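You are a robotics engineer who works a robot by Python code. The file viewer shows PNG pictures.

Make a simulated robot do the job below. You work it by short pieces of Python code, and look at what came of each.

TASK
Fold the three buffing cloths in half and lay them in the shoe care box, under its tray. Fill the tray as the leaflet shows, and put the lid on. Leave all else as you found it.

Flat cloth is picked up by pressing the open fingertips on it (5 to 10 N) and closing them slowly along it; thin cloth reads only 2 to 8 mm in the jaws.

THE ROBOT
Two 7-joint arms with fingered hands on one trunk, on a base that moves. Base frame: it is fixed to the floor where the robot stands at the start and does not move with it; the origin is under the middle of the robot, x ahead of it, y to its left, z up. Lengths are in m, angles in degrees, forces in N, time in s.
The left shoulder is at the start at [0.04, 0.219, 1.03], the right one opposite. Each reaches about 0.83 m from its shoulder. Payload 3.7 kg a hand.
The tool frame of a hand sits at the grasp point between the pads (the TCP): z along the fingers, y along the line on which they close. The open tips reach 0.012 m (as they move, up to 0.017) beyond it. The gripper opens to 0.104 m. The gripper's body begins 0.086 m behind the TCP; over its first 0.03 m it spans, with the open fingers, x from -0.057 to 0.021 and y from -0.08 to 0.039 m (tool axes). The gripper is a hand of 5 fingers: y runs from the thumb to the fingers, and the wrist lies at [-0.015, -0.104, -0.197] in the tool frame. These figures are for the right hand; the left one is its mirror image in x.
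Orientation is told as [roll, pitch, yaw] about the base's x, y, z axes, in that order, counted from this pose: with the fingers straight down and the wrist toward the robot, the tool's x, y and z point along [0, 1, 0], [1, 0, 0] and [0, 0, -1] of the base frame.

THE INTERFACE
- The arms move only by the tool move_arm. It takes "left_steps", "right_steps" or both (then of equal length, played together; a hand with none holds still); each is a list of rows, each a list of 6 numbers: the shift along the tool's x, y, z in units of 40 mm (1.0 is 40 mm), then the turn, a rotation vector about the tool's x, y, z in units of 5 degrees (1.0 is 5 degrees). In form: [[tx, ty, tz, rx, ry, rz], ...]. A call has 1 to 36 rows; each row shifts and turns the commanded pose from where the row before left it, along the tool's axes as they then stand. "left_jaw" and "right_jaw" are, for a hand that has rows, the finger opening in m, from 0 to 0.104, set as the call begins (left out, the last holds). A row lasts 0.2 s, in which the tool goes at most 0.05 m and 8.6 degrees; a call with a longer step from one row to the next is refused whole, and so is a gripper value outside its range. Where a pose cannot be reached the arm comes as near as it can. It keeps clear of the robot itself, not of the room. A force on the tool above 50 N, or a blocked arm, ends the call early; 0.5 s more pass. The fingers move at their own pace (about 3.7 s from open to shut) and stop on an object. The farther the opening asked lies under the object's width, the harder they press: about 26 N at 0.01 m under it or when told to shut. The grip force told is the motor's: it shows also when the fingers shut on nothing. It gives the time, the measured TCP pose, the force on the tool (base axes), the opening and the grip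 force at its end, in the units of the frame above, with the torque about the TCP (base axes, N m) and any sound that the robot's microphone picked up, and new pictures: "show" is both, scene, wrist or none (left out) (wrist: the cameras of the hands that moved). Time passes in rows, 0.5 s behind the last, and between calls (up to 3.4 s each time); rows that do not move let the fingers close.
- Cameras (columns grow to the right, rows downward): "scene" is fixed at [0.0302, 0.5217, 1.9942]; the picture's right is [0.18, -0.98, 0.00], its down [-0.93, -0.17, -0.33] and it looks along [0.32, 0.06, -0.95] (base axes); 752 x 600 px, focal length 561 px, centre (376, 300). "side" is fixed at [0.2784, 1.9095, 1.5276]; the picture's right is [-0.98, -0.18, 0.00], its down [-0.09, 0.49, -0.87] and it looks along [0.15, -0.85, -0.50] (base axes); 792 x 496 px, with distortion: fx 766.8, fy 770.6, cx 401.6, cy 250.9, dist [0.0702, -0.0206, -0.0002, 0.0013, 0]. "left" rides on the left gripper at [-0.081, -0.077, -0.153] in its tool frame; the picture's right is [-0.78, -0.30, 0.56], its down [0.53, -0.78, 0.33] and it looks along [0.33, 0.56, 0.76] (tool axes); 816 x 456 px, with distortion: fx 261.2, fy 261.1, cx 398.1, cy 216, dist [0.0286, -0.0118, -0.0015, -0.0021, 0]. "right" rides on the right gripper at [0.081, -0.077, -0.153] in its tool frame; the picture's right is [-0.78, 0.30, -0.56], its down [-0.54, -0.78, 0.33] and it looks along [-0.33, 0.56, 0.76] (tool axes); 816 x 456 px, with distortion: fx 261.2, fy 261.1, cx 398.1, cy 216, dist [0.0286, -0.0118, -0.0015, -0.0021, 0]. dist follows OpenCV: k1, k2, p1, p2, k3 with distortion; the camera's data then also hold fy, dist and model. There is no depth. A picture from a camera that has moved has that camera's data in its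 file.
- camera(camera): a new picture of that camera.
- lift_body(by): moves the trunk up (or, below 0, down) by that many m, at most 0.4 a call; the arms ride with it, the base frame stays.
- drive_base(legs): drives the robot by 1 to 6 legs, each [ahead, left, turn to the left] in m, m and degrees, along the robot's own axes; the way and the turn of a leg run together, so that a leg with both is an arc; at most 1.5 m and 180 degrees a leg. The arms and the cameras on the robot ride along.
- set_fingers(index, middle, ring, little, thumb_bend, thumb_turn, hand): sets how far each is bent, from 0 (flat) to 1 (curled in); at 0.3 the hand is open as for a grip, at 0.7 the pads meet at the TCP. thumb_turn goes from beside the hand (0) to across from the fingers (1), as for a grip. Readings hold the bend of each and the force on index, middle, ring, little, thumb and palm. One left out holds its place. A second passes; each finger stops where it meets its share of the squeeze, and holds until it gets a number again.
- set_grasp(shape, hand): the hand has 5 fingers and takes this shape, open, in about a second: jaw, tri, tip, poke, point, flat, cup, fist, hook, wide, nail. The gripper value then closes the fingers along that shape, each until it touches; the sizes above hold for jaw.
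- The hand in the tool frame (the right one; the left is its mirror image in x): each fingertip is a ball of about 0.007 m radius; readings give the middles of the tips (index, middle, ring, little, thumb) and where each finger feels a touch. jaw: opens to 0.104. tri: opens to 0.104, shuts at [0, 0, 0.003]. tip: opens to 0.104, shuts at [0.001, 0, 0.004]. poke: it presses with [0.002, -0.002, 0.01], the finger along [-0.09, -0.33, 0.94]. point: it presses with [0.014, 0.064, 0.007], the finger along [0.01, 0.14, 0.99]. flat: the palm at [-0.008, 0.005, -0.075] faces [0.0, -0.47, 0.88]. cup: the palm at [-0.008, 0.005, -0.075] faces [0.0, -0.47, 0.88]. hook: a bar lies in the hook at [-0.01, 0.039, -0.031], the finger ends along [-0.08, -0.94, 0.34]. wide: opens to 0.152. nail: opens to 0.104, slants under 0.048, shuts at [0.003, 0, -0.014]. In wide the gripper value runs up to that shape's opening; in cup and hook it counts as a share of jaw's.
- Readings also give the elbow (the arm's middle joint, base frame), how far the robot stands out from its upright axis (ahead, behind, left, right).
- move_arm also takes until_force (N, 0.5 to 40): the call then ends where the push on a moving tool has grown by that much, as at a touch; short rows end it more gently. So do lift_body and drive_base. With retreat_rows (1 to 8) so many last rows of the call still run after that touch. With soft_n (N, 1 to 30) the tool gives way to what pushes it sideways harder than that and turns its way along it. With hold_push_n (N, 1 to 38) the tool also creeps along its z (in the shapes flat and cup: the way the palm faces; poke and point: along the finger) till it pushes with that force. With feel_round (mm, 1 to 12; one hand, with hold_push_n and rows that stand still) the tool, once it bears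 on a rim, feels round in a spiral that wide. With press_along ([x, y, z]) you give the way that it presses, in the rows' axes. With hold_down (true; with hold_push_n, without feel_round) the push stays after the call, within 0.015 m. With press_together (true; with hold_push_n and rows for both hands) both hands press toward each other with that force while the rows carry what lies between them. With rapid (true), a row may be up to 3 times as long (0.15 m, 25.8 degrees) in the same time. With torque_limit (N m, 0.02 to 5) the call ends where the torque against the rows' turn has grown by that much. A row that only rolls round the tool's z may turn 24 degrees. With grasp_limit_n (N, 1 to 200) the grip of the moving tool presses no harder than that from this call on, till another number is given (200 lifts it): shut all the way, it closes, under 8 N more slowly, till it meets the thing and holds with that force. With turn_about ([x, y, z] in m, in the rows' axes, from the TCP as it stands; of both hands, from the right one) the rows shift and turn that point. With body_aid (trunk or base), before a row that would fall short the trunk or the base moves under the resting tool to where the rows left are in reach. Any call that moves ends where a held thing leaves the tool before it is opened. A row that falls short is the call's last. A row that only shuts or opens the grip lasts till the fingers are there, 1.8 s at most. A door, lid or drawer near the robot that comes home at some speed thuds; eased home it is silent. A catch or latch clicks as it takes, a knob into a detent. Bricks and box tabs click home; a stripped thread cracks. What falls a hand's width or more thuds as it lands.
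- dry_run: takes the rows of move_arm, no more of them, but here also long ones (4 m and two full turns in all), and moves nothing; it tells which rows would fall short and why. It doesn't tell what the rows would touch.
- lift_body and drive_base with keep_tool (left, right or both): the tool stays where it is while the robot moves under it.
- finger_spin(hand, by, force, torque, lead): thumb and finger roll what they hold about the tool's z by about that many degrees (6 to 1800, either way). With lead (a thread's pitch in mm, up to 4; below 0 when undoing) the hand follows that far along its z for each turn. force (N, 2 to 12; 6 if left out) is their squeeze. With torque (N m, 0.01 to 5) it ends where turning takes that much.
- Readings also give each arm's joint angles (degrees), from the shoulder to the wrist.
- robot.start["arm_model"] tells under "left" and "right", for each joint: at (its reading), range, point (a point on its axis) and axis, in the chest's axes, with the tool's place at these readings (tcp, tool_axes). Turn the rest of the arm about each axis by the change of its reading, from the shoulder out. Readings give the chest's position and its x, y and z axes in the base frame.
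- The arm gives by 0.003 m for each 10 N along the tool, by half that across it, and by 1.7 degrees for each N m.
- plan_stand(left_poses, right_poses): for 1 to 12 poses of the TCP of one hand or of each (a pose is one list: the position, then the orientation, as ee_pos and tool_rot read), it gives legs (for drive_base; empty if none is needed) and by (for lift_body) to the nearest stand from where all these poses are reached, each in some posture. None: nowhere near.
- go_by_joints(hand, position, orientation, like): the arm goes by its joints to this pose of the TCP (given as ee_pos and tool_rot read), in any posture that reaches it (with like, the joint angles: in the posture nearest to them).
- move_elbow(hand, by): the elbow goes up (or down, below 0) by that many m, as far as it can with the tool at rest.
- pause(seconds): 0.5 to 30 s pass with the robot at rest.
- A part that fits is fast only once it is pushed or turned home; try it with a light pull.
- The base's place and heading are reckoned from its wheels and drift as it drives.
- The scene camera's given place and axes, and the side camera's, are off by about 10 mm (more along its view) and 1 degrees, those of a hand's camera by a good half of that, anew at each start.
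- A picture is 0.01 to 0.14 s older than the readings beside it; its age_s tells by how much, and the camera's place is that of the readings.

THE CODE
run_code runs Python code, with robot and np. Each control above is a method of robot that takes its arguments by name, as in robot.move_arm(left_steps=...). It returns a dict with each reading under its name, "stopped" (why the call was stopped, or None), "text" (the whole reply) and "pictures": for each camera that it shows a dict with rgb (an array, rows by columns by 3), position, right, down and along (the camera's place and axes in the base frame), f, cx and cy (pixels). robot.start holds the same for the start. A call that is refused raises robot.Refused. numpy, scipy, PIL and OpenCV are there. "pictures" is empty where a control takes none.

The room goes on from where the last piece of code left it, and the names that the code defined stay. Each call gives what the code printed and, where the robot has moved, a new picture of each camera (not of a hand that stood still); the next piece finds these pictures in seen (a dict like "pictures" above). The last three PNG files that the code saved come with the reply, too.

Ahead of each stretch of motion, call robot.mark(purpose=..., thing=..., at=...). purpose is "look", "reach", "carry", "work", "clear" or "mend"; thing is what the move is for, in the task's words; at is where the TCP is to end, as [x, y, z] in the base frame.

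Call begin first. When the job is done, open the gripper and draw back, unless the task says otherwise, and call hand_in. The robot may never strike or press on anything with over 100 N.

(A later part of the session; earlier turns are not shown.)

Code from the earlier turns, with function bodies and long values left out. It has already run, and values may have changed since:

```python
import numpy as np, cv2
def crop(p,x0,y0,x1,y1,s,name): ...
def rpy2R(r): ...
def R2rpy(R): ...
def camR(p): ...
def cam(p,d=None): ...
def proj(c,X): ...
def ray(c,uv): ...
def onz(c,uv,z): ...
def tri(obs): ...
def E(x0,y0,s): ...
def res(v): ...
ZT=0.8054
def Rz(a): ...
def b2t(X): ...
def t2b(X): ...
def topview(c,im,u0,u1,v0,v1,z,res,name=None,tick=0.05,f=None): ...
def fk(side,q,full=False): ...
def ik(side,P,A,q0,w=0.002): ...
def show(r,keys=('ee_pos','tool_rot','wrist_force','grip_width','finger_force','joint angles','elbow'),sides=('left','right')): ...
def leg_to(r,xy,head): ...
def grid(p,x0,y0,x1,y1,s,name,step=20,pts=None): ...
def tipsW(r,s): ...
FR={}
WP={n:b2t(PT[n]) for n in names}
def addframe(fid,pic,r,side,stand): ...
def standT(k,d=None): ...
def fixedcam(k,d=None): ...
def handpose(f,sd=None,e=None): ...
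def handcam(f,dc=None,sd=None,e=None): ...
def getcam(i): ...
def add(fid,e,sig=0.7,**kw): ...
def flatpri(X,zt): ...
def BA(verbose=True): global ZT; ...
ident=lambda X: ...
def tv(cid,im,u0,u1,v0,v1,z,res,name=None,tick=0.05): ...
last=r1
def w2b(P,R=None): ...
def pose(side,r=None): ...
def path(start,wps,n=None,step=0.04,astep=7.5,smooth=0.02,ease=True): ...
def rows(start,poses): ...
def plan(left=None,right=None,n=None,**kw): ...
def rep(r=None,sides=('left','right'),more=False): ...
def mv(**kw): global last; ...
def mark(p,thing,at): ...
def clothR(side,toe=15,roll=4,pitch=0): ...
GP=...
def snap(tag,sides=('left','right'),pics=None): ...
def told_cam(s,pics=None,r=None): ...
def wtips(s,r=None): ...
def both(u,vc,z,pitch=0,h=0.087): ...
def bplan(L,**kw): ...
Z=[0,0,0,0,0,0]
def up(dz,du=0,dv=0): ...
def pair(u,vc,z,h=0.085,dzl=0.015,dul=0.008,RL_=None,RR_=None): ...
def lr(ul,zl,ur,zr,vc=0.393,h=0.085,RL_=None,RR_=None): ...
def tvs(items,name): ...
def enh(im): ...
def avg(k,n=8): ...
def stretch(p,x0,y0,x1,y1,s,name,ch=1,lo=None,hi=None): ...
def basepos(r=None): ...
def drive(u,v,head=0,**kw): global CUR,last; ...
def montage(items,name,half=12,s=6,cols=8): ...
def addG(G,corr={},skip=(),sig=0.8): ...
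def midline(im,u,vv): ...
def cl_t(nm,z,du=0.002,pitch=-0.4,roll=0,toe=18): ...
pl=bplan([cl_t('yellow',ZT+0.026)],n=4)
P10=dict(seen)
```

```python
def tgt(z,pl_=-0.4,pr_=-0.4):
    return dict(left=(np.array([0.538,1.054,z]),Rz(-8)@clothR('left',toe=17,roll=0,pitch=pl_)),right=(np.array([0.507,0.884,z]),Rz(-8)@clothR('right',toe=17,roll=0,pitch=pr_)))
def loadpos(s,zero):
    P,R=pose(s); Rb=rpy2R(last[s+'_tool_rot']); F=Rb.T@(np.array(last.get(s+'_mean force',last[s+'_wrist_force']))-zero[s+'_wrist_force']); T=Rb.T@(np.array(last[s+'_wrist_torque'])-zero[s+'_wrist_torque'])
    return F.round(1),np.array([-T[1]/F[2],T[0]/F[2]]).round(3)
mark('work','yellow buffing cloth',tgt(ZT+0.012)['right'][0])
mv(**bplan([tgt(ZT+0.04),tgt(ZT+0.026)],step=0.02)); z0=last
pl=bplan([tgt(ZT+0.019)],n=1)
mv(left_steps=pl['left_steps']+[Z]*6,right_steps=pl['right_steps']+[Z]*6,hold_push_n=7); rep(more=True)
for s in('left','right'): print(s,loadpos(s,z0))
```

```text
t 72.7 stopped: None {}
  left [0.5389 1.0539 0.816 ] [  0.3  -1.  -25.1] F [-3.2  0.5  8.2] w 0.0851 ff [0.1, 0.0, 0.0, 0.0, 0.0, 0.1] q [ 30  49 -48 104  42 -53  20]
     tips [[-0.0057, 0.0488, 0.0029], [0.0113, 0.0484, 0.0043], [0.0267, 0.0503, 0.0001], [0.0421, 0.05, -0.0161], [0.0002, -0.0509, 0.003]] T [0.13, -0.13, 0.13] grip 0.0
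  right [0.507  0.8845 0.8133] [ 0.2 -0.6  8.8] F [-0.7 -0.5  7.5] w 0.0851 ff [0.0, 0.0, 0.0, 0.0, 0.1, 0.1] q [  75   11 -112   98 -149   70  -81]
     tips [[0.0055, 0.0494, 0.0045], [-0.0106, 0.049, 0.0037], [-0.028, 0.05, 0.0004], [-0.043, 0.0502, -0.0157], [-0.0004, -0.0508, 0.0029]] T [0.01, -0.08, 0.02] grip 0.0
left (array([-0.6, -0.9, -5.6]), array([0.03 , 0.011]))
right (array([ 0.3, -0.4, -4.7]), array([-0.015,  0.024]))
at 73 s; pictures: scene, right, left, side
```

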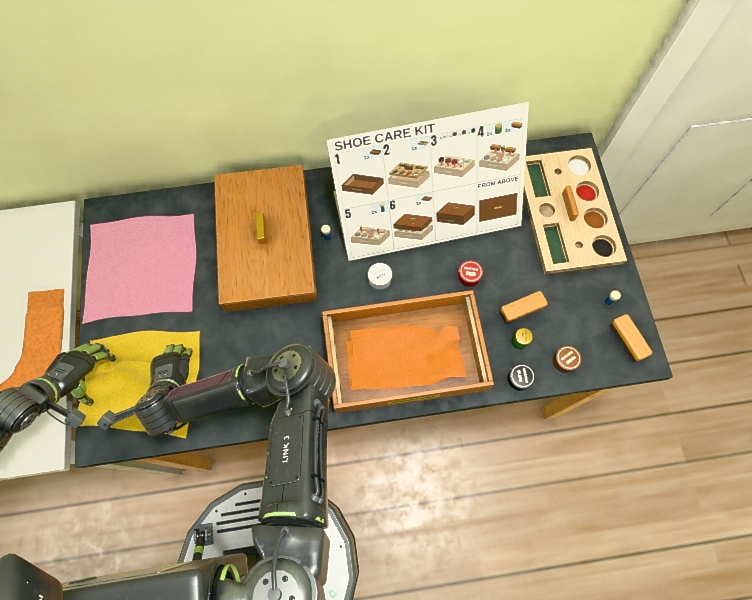

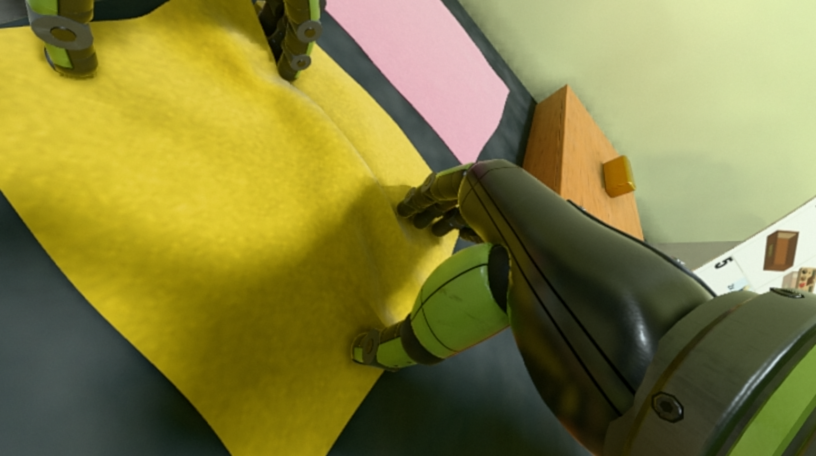

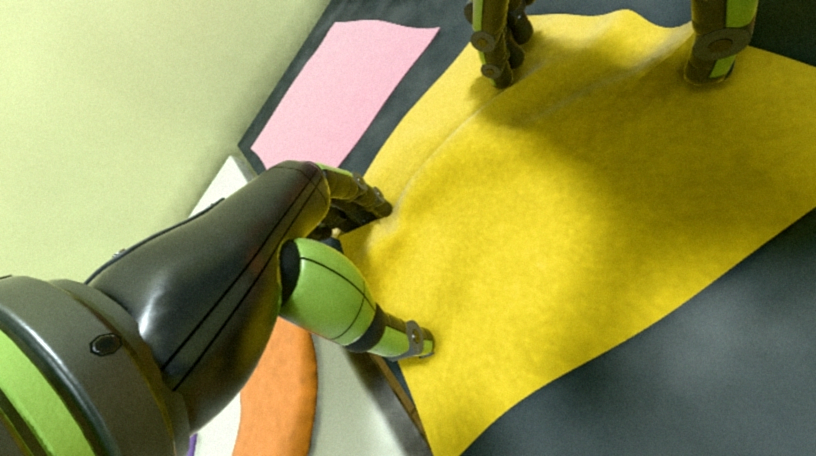

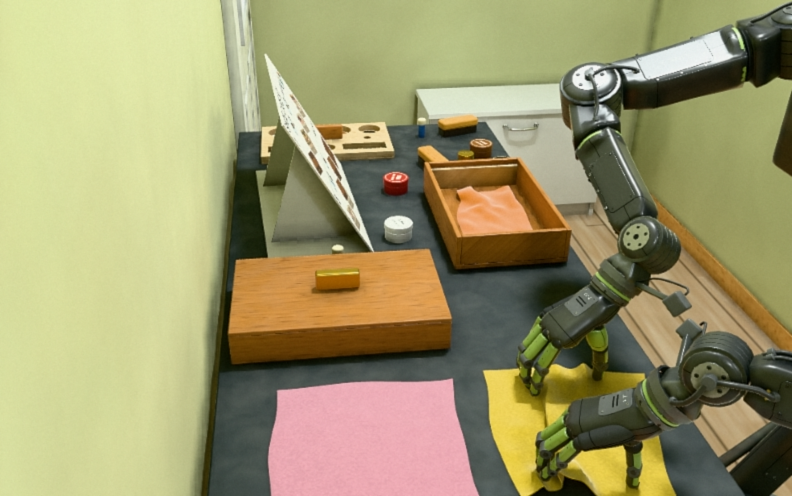

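```python
def ty(s): return np.array(last[s+'_fingertips'])[:,1].round(3)
for w in(0.07,0.055,0.04,0.025):
    mv(left_steps=[Z],right_steps=[Z],left_jaw=w,right_jaw=w,hold_push_n=7)
    print(w,last['time_s'],last['stopped'],[(ty(s),last[s+'_wrist_force'][2],last[s+'_finger_force'],last[s+'_ee_pos'][2]) for s in('left','right')])
```

```text
0.07 74.2 None [(array([ 0.025,  0.032,  0.025,  0.027, -0.029]), 8.0, 3.1, 0.8164), (array([ 0.03 ,  0.037,  0.036,  0.037, -0.029]), 7.6, 5.4, 0.814)]
0.055 76.0 None [(array([ 0.035,  0.035,  0.035,  0.038, -0.036]), 8.0, 0.1, 0.8163), (array([ 0.034,  0.035,  0.035,  0.037, -0.035]), 6.7, 0.1, 0.8135)]
0.04 78.1 None [(array([ 0.014,  0.019,  0.012,  0.014, -0.015]), 7.3, 1.1, 0.8154), (array([ 0.015,  0.019,  0.012,  0.014, -0.012]), 8.1, 0.5, 0.8129)]
0.025 78.8 None [(array([ 0.018,  0.02 ,  0.019,  0.021, -0.016]), 7.5, 0.1, 0.8154), (array([ 0.018,  0.02 ,  0.02 ,  0.021, -0.015]), 9.0, 0.0, 0.8135)]
at 79 s; pictures: scene, right, left, side
```

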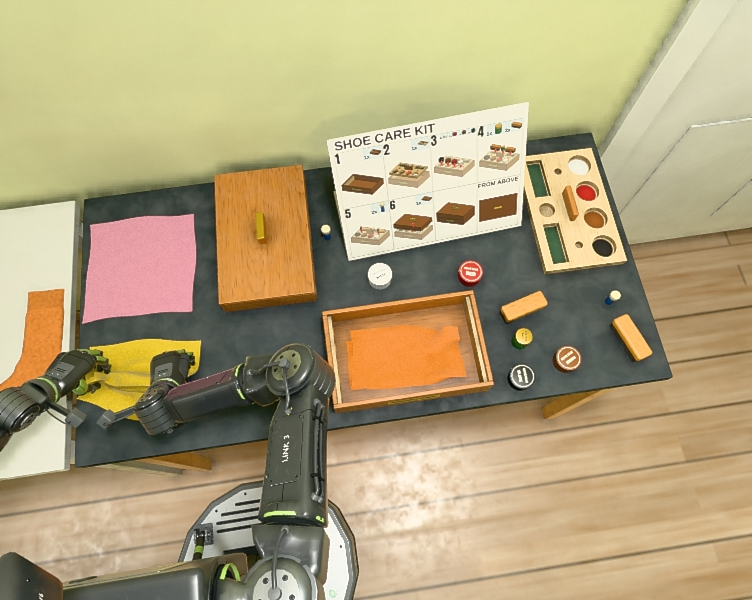

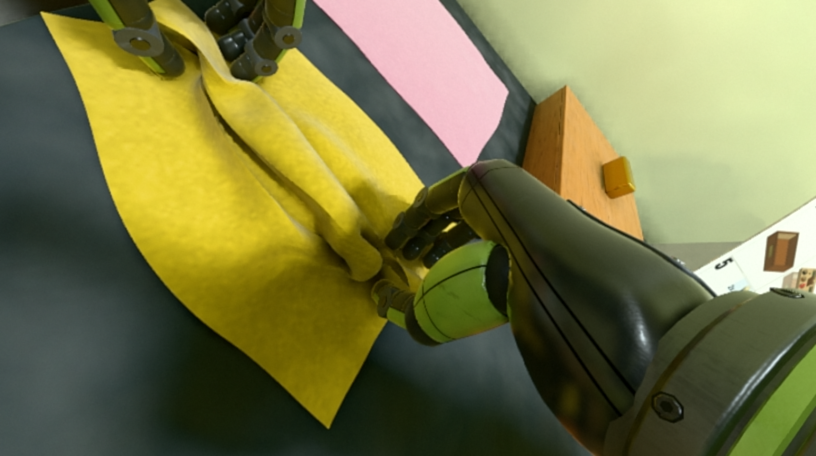

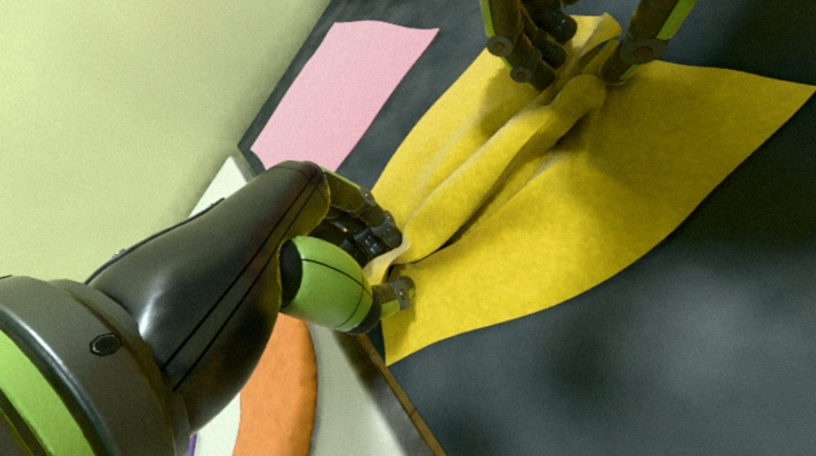

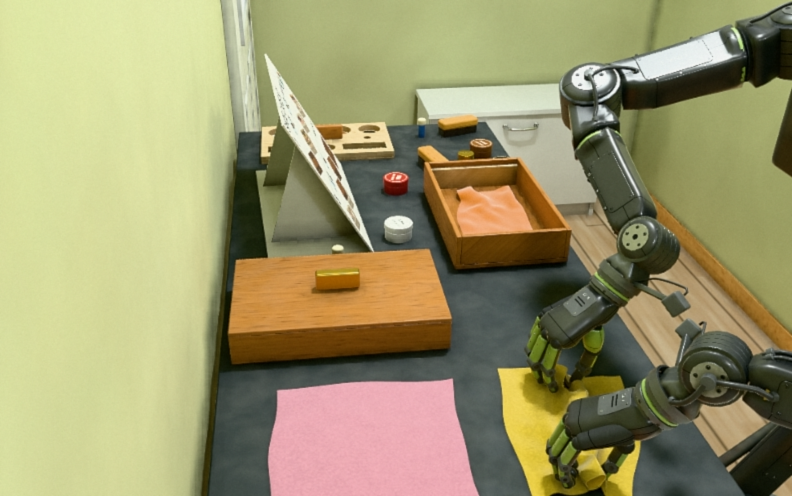

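```python
mv(left_steps=[Z]*3,right_steps=[Z]*3,left_jaw=0,right_jaw=0,hold_push_n=5); rep(more=True)
mv(**bplan([up(0.04)],step=0.012)); rep(more=True)
```

```text
t 81.4 stopped: None {}
  left [0.5393 1.0527 0.8162] [  0.1  -0.9 -25.2] F [ 1.1 -1.8  5.1] w 0.0039 ff [0.0, 0.0, 0.1, 0.0, 0.0, 0.0] q [ 30  49 -48 104  42 -53  20]
     tips [[-0.0066, 0.0122, 0.0048], [0.0098, 0.013, 0.003], [0.0278, 0.0073, -0.0003], [0.0425, 0.0102, -0.0119], [-0.0016, -0.003, 0.0014]] T [-0.07, -0.05, -0.04] grip 26.0
  right [0.507  0.8856 0.8151] [ 0.3 -0.4  8.9] F [0.2 3.6 4. ] w 0.0 ff [0.0, 0.0, 0.0, 0.0, 0.1, 0.1] q [  75   11 -111   98 -149   70  -81]
     tips [[0.0046, 0.007, 0.0042], [-0.0108, 0.007, 0.0054], [-0.0279, 0.0001, 0.0019], [-0.042, 0.001, -0.0111], [-0.0003, -0.0085, 0.0034]] T [0.0, 0.0, 0.02] grip 25.2
t 83.3 stopped: None {}
  left [0.5385 1.0528 0.853 ] [  0.1  -0.6 -25.2] F [-0.5 -2.6 -0.1] w 0.0034 ff [0.1, 0.0, 0.0, 0.0, 0.0, 0.0] q [ 33  51 -47 109  45 -59  21]
     tips [[-0.0033, 0.0116, 0.0038], [0.0095, 0.0122, 0.003], [0.0282, 0.0071, 0.0014], [0.0422, 0.0096, -0.0114], [-0.0001, -0.0024, 0.0019]] T [-0.06, -0.01, -0.02] grip 26.3
  right [0.5068 0.8847 0.8527] [ 0.2 -0.3  8.8] F [0.6 2.8 0.2] w 0.0 ff [0.0, 0.0, 0.1, 0.1, 0.1, 0.0] q [  80   12 -109  102 -144   73  -82]
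     tips [[0.0046, 0.007, 0.0042], [-0.0108, 0.007, 0.0054], [-0.0279, 0.0001, 0.0019], [-0.042, 0.001, -0.0111], [-0.0003, -0.0085, 0.0034]] T [0.01, 0.02, -0.02] grip 25.7
at 83 s; pictures: scene, right, left, side
```

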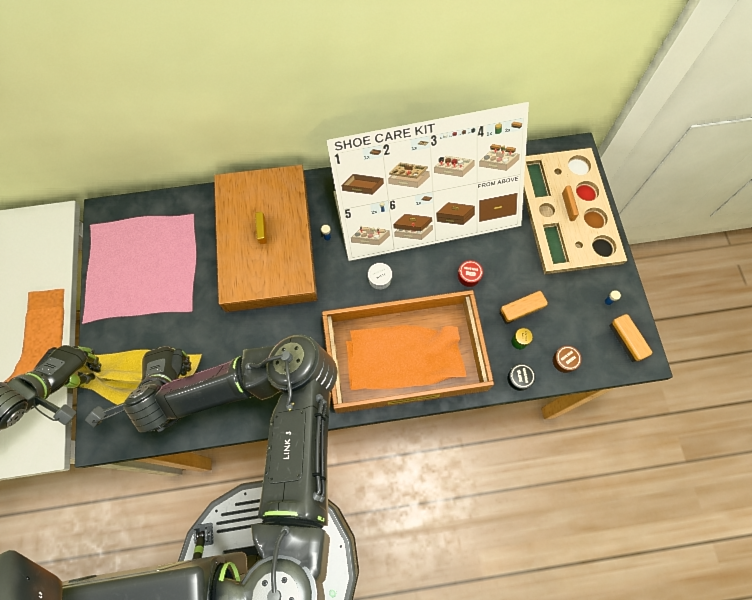

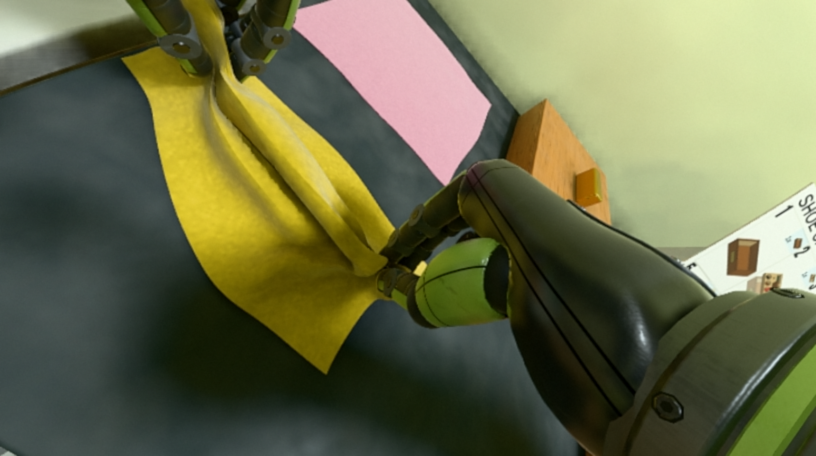

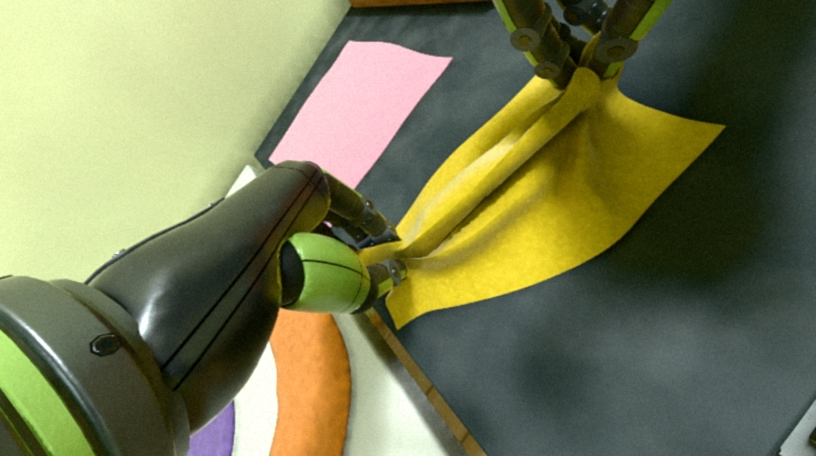

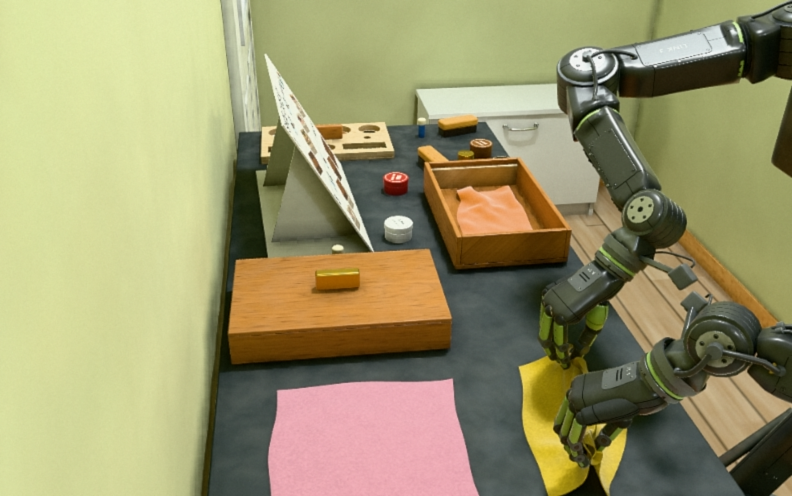

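```python
RL=clothR('left',toe=16,roll=0); RR=clothR('right',toe=18,roll=0)
w1=dict(left=(np.array([0.535,1.035,0.94]),None),right=(np.array([0.508,0.868,0.94]),None))
w2=lr(0.538,0.995,0.542,0.995,vc=0.683,h=0.0845)
pl=bplan([w1,lr(0.53,0.99,0.525,0.99,vc=0.89,h=0.0845),w2],step=0.03); d=robot.dry_run(**pl); print(d['text'])
if d['text'].startswith('every row'):
    mark('carry','yellow buffing cloth',[0.47,0.308,0.84]); mv(**pl); rep()
    drive(0.06,0.55); rep()
```

```text
every row is in reach
left fingertips at the last pose, as now bent (base frame): [[0.276, 0.9, 0.99], [0.276, 0.914, 0.991], [0.271, 0.932, 0.993], [0.271, 0.946, 1.006], [0.261, 0.903, 0.992]]
right fingertips at the last pose, as now bent (base frame): [[0.324, 0.751, 0.99], [0.333, 0.738, 0.99], [0.338, 0.72, 0.994], [0.347, 0.709, 1.007], [0.314, 0.737, 0.992]]
t 86.8 stopped: None {}
  left [0.5381 0.7647 0.9944] [  0.2   0.2 -15.6] F [ 0.  -1.6  0.8] w 0.0033 ff [0.0, 0.0, 0.0, 0.0, 0.0, 0.1] q [ 64   5 -64  99  31 -97  56]
  right [0.5425 0.5964 0.9956] [ 0.1 -0.3 17.9] F [-0.1  2.2  0.1] w 0.0 ff [0.0, 0.0, 0.0, 0.0, 0.1, 0.0] q [  98   66 -103  117 -114   54 -138]
leg [ 0.    -0.289  0.   ] base (array([0.0556, 0.5592]), np.float64(0.06078534134980984))
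t 89.8 stopped: None {}
  left [0.5393 0.4793 0.9942] [  0.2   0.2 -15.9] F [-0.2 -2.2  0.1] w 0.0033 ff [0.0, 0.0, 0.0, 0.0, 0.0, 0.1] q [ 64   5 -64  99  31 -97  56]
  right [0.543  0.3101 0.995 ] [ 0.1 -0.2 17.6] F [-0.   2.4  0.2] w 0.0 ff [0.0, 0.0, 0.0, 0.0, 0.1, 0.0] q [  98   66 -103  117 -114   53 -138]
at 90 s; pictures: scene, right, left, side
```

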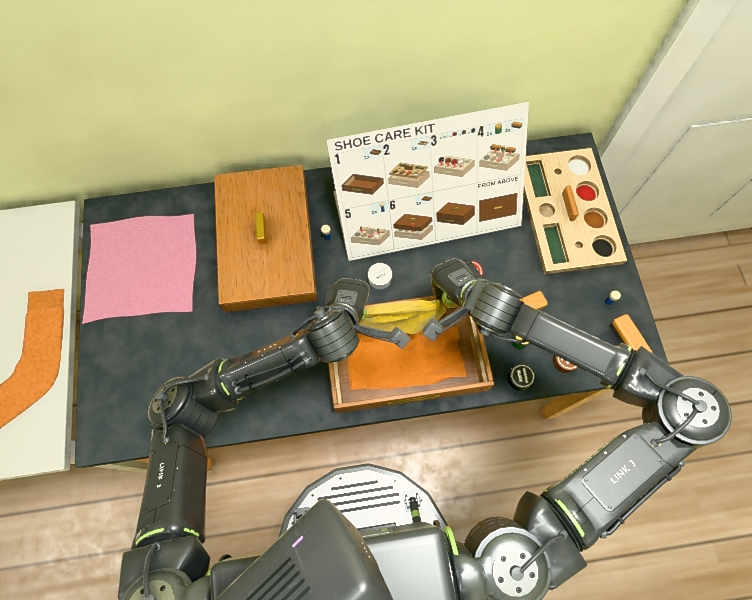

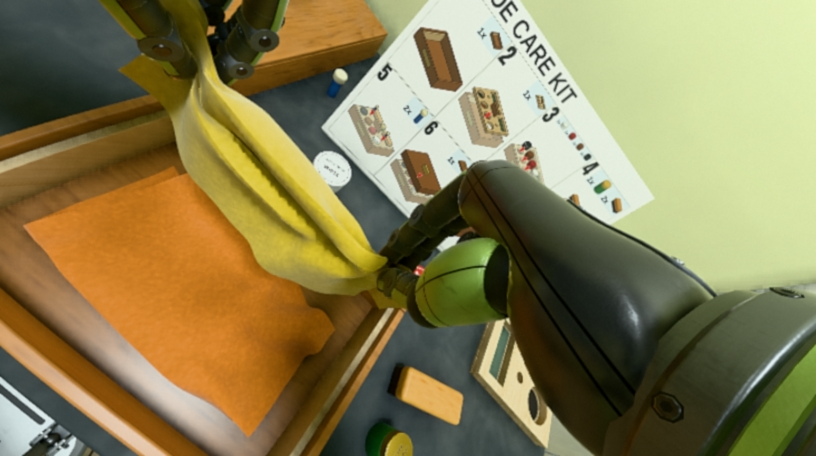

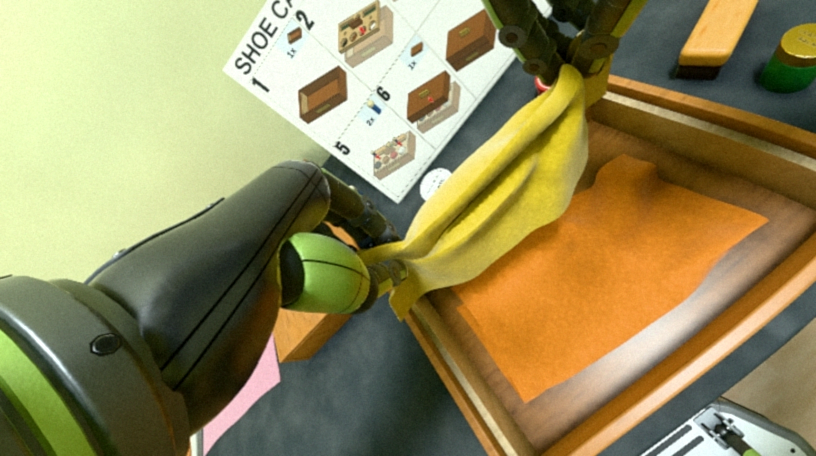

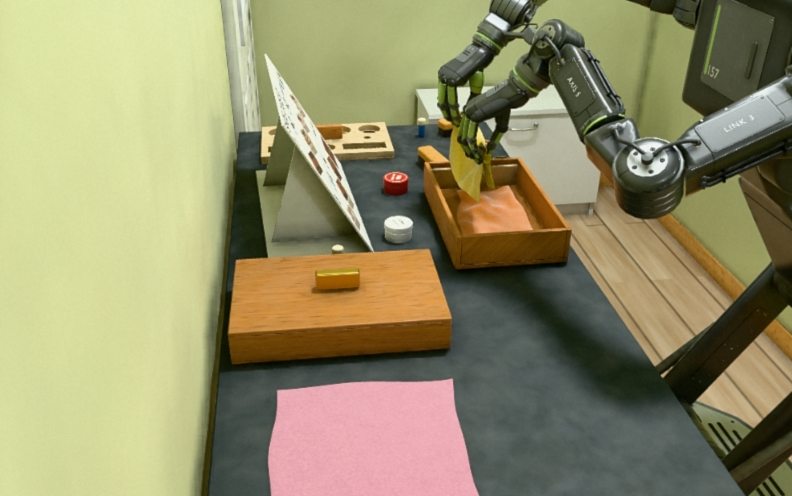

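```python
P11=dict(seen); r11=last; snap('11')
G={'R11':dict(d1=(341,74),lf_bl=(320,128),lf_tr=(655,198),lid_fr=(388,33),white=(334,166),tray_nr=(546,448)),'L11':dict(lf_tl=(222,69),lf_bl=(398,204),b1=(722,20))}
montage([(FR[f]['pic']['rgb'],f+' '+n,uv) for f in G for n,uv in G[f].items()],'c.png',cols=9)
print({(f,n):(proj(getcam(f),WP[n])[0]-uv).round(1) for f in G for n,uv in G[f].items()})
grid(P11['right'],100,0,440,330,3.5,'a.png'); grid(P11['side'],430,90,530,220,8,'b.png')
```

```text
{('R11', 'd1'): array([ 0.3, -0.6]), ('R11', 'lf_bl'): array([ 1.2, -2.7]), ('R11', 'lf_tr'): array([-1.3, -2. ]), ('R11', 'lid_fr'): array([-0.2,  0.7]), ('R11', 'white'): array([-0.4,  0.7]), ('R11', 'tray_nr'): array([ 2.7, -1.1]), ('L11', 'lf_tl'): array([-0.4, -0.8]), ('L11', 'lf_bl'): array([-1.5, -0.5]), ('L11', 'b1'): array([ 7.3, -8.5])}
at 90 s; pictures: c.png, a.png, b.png
```

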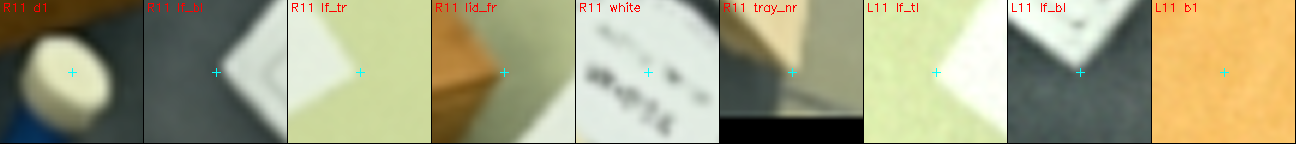

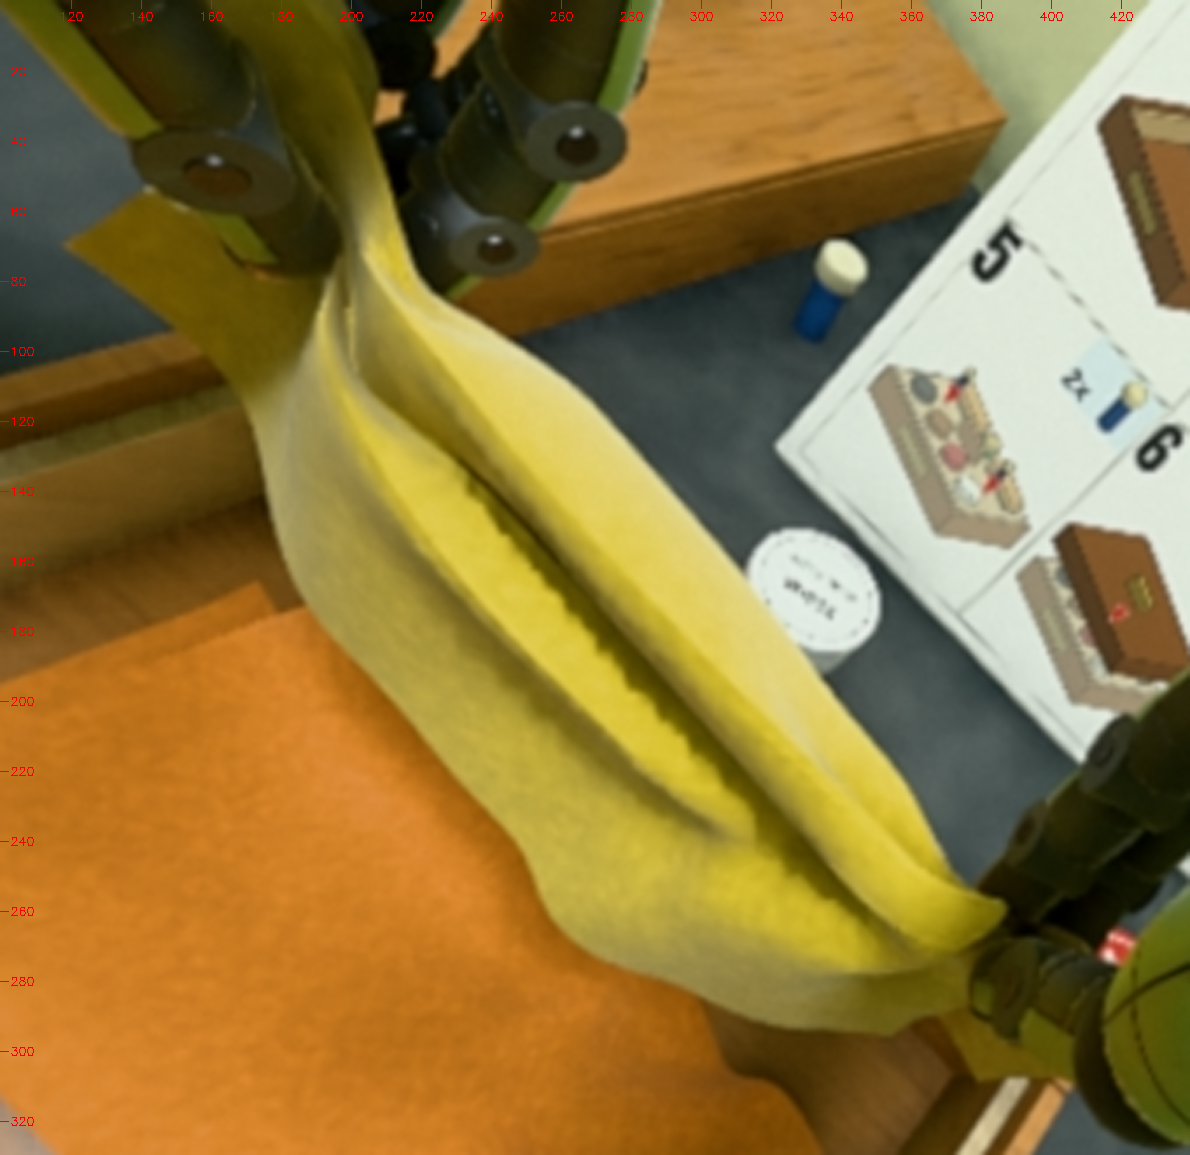

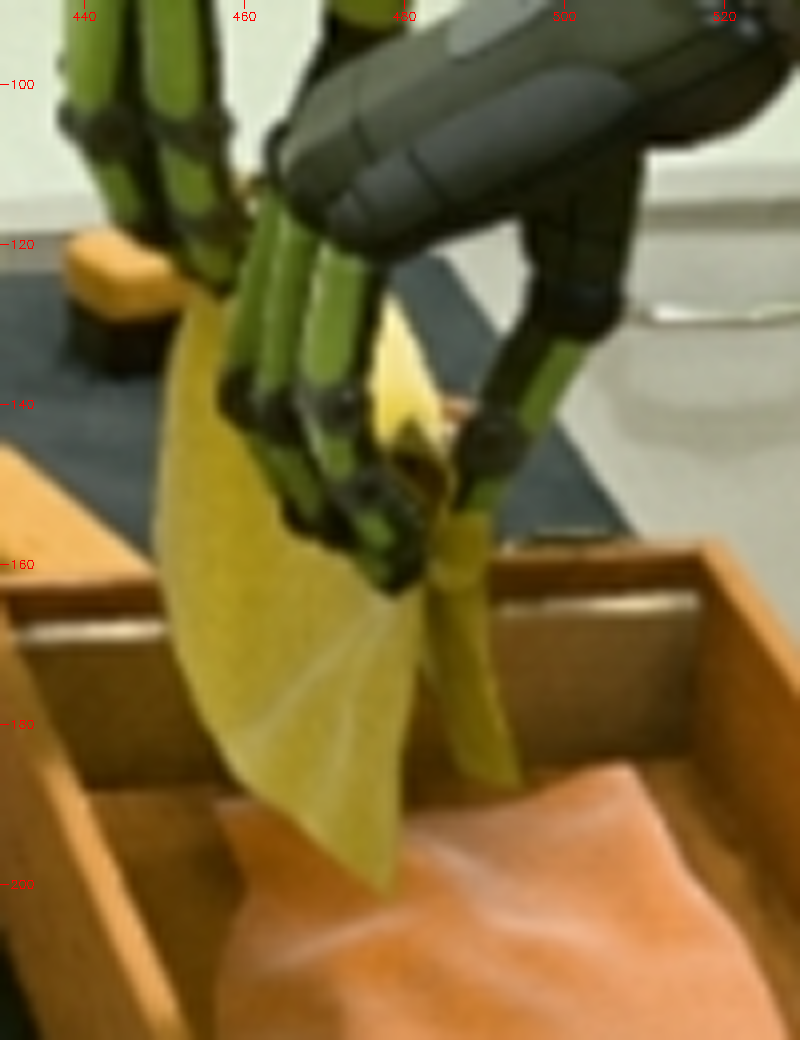

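```python
h=0.0835
pl=bplan([lr(0.45,0.965,0.454,0.965,h=h),lr(0.432,0.93,0.436,0.93,h=h),lr(0.432,0.895,0.436,0.897,h=h),lr(0.465,0.873,0.469,0.875,h=h),lr(0.515,0.842,0.521,0.842,h=h)],step=0.016,smooth=0.008)
d=robot.dry_run(**pl); print(len(pl['left_steps']),d['text'])
if d['text'].startswith('every row'):
    mv(**pl); rep(more=True)
```

```text
19 every row is in reach
left fingertips at the last pose, as now bent (base frame): [[0.345, 0.617, 0.838], [0.344, 0.631, 0.839], [0.34, 0.649, 0.841], [0.34, 0.663, 0.854], [0.33, 0.622, 0.84]]
right fingertips at the last pose, as now bent (base frame): [[0.394, 0.472, 0.837], [0.403, 0.46, 0.837], [0.408, 0.442, 0.841], [0.417, 0.431, 0.854], [0.384, 0.459, 0.839]]
t 94.9 stopped: None {}
  left [0.5145 0.4784 0.8412] [ -0.3   0.  -15.8] F [-0.1 -1.5  1.2] w 0.0033 ff [0.0, 0.0, 0.1, 0.0, 0.0, 0.1] q [ 56  10 -83  95  22 -78  69]
     tips [[-0.0033, 0.0116, 0.0038], [0.0095, 0.0122, 0.003], [0.0282, 0.0071, 0.0014], [0.0422, 0.0096, -0.0114], [0.002, -0.0024, 0.0015]] T [0.01, 0.01, 0.01] grip 26.1
  right [0.5208 0.3115 0.8417] [-0.1  0.1 18. ] F [-0.   1.3  0.1] w 0.0 ff [0.0, 0.1, 0.0, 0.1, 0.0, 0.0] q [  79   62 -111  112 -143   39 -120]
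     tips [[0.0046, 0.007, 0.0042], [-0.0108, 0.007, 0.0054], [-0.0279, 0.0001, 0.0019], [-0.042, 0.001, -0.0111], [-0.0003, -0.0085, 0.0034]] T [0.0, 0.0, -0.02] grip 26.3
at 95 s; pictures: scene, right, left, side
```

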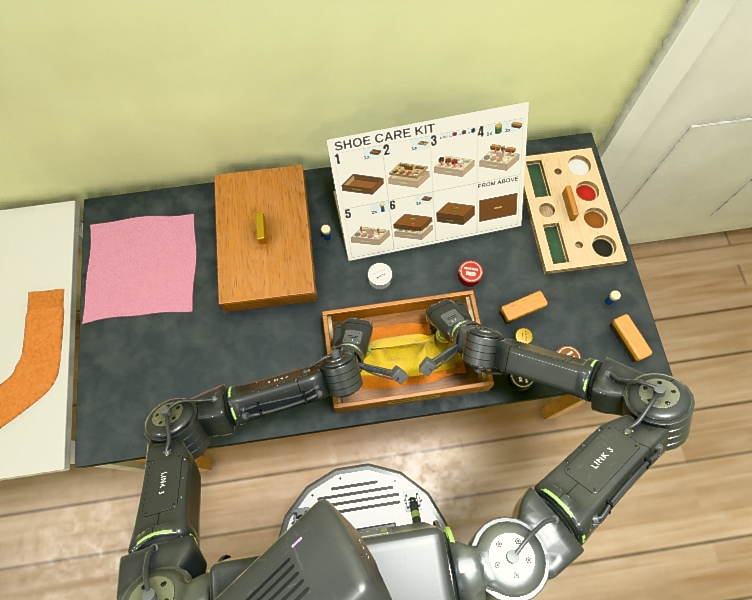

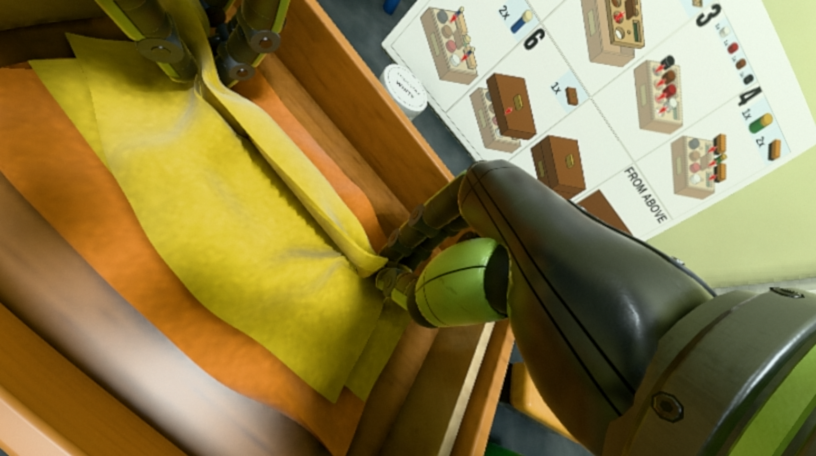

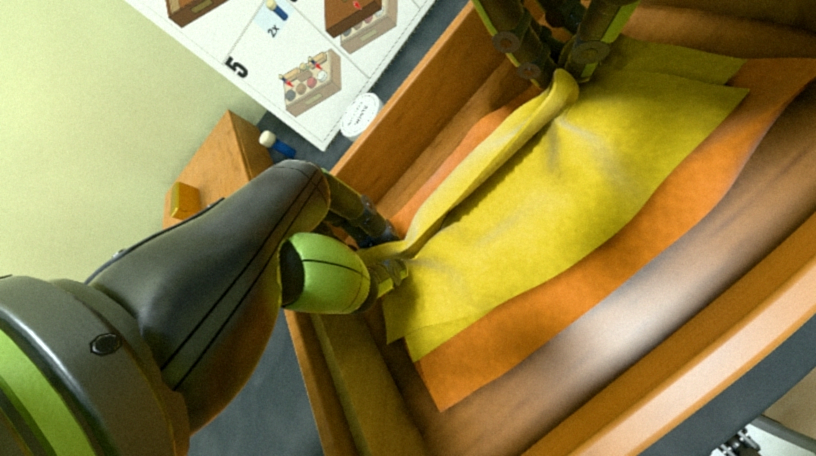

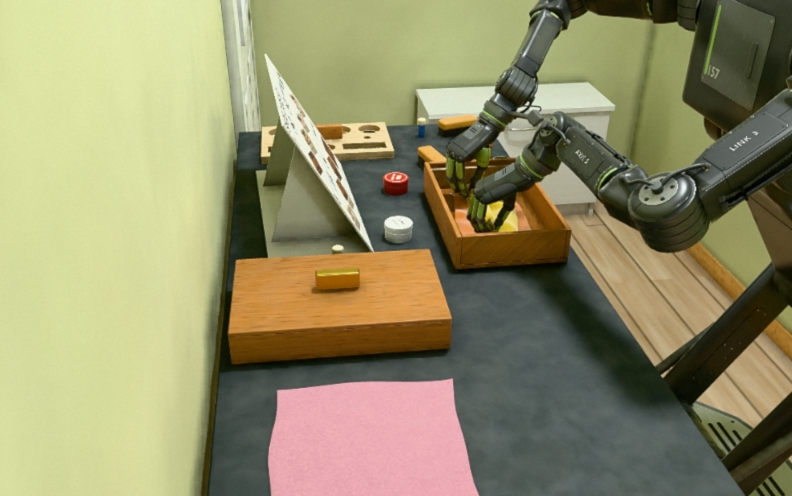

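```python
mark('clear','yellow buffing cloth',[0.57,0.30,0.96])
RLp=clothR('left',toe=16,roll=0,pitch=10); RRp=clothR('right',toe=18,roll=0,pitch=10)
pl=bplan([lr(0.52,0.842,0.523,0.842,h=h,RL_=RLp,RR_=RRp)],n=2)
pl2=dict(left_steps=pl['left_steps']+[Z]*4,right_steps=pl['right_steps']+[Z]*4)
d=robot.dry_run(**pl2); print(d['text'].split('\n')[0])
mv(**pl2,left_jaw=0.036,right_jaw=0.036); rep()
pl=bplan([lr(0.541,0.862,0.543,0.862,h=h,RL_=RLp,RR_=RRp),lr(0.562,0.895,0.562,0.895,h=h,RL_=RLp,RR_=RRp),lr(0.58,0.975,0.58,0.975,vc=0.41,h=0.11)],step=0.02,smooth=0.005)
mv(**pl); rep()
```

```text
every row is in reach
t 96.5 stopped: None {}
  left [0.5201 0.4766 0.8428] [ -2.6   9.5 -16.6] F [0.1 0.3 0.1] w 0.0365 ff [0.0, 0.1, 0.1, 0.0, 0.0, 0.1] q [ 58   8 -79  88  35 -78  62]
  right [0.5213 0.3088 0.8413] [ 3.3  9.1 18.2] F [-4.8 -0.3 -0.3] w 0.0368 ff [0.0, 0.0, 5.1, 0.1, 0.0, 0.0] q [  85   59 -114  106 -120   40 -134]
t 99.2 stopped: None {}
  left [0.58   0.5202 0.9749] [  0.1   0.  -15.7] F [ 0.  -0.2  0.5] w 0.0367 ff [0.0, 0.1, 0.0, 0.0, 0.0, 0.1] q [ 70  14 -72  96  40 -84  58]
  right [0.5824 0.3007 0.9759] [-0.1  0.3 18.4] F [0.  0.4 0.2] w 0.0361 ff [0.1, 0.0, 0.0, 0.1, 0.0, 0.0] q [ 100   61 -110  106 -110   47 -143]
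at 99 s; pictures: scene, right, left, side
```

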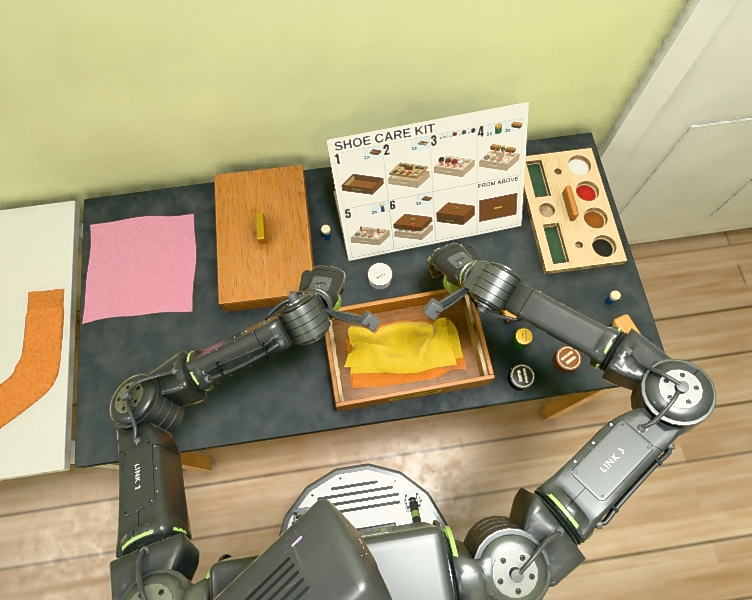

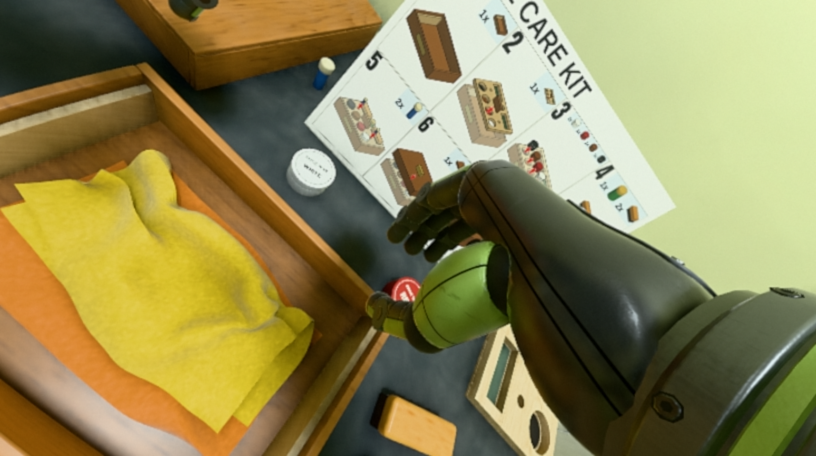

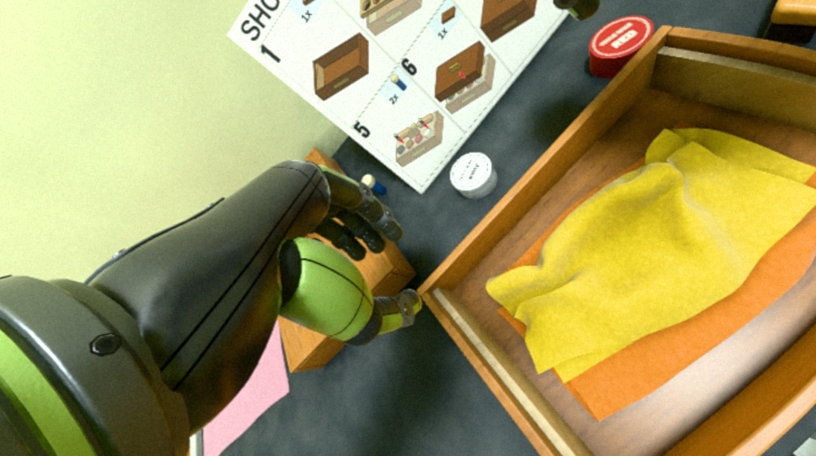

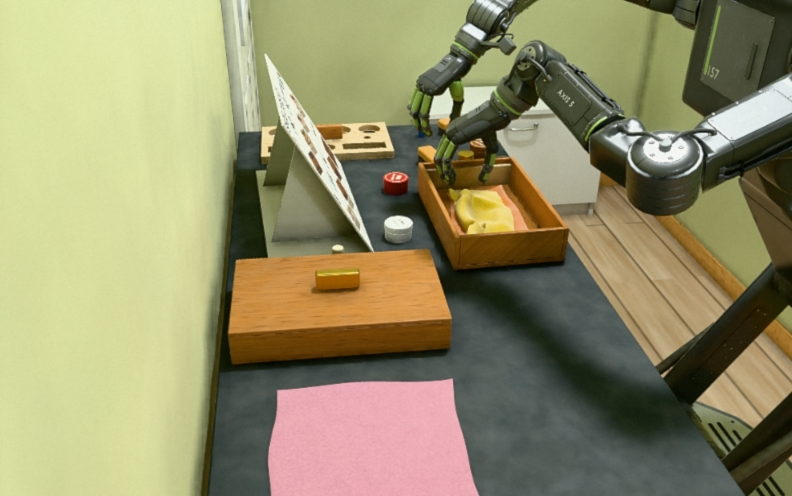

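```python
P12=dict(seen); r12=last; snap('12')
tvs([(told_cam('right'),P12['right']['rgb'],0.40,0.61,0.22,0.56,0.822,0.0004),(told_cam('left'),P12['left']['rgb'],0.40,0.61,0.22,0.56,0.822,0.0004)],'a.png')
grid(P12['scene'],310,280,510,420,6,'b.png')
grid(P12['side'],410,150,580,275,7,'c.png')
```

```text
at 99 s; pictures: a.png, b.png, c.png
```

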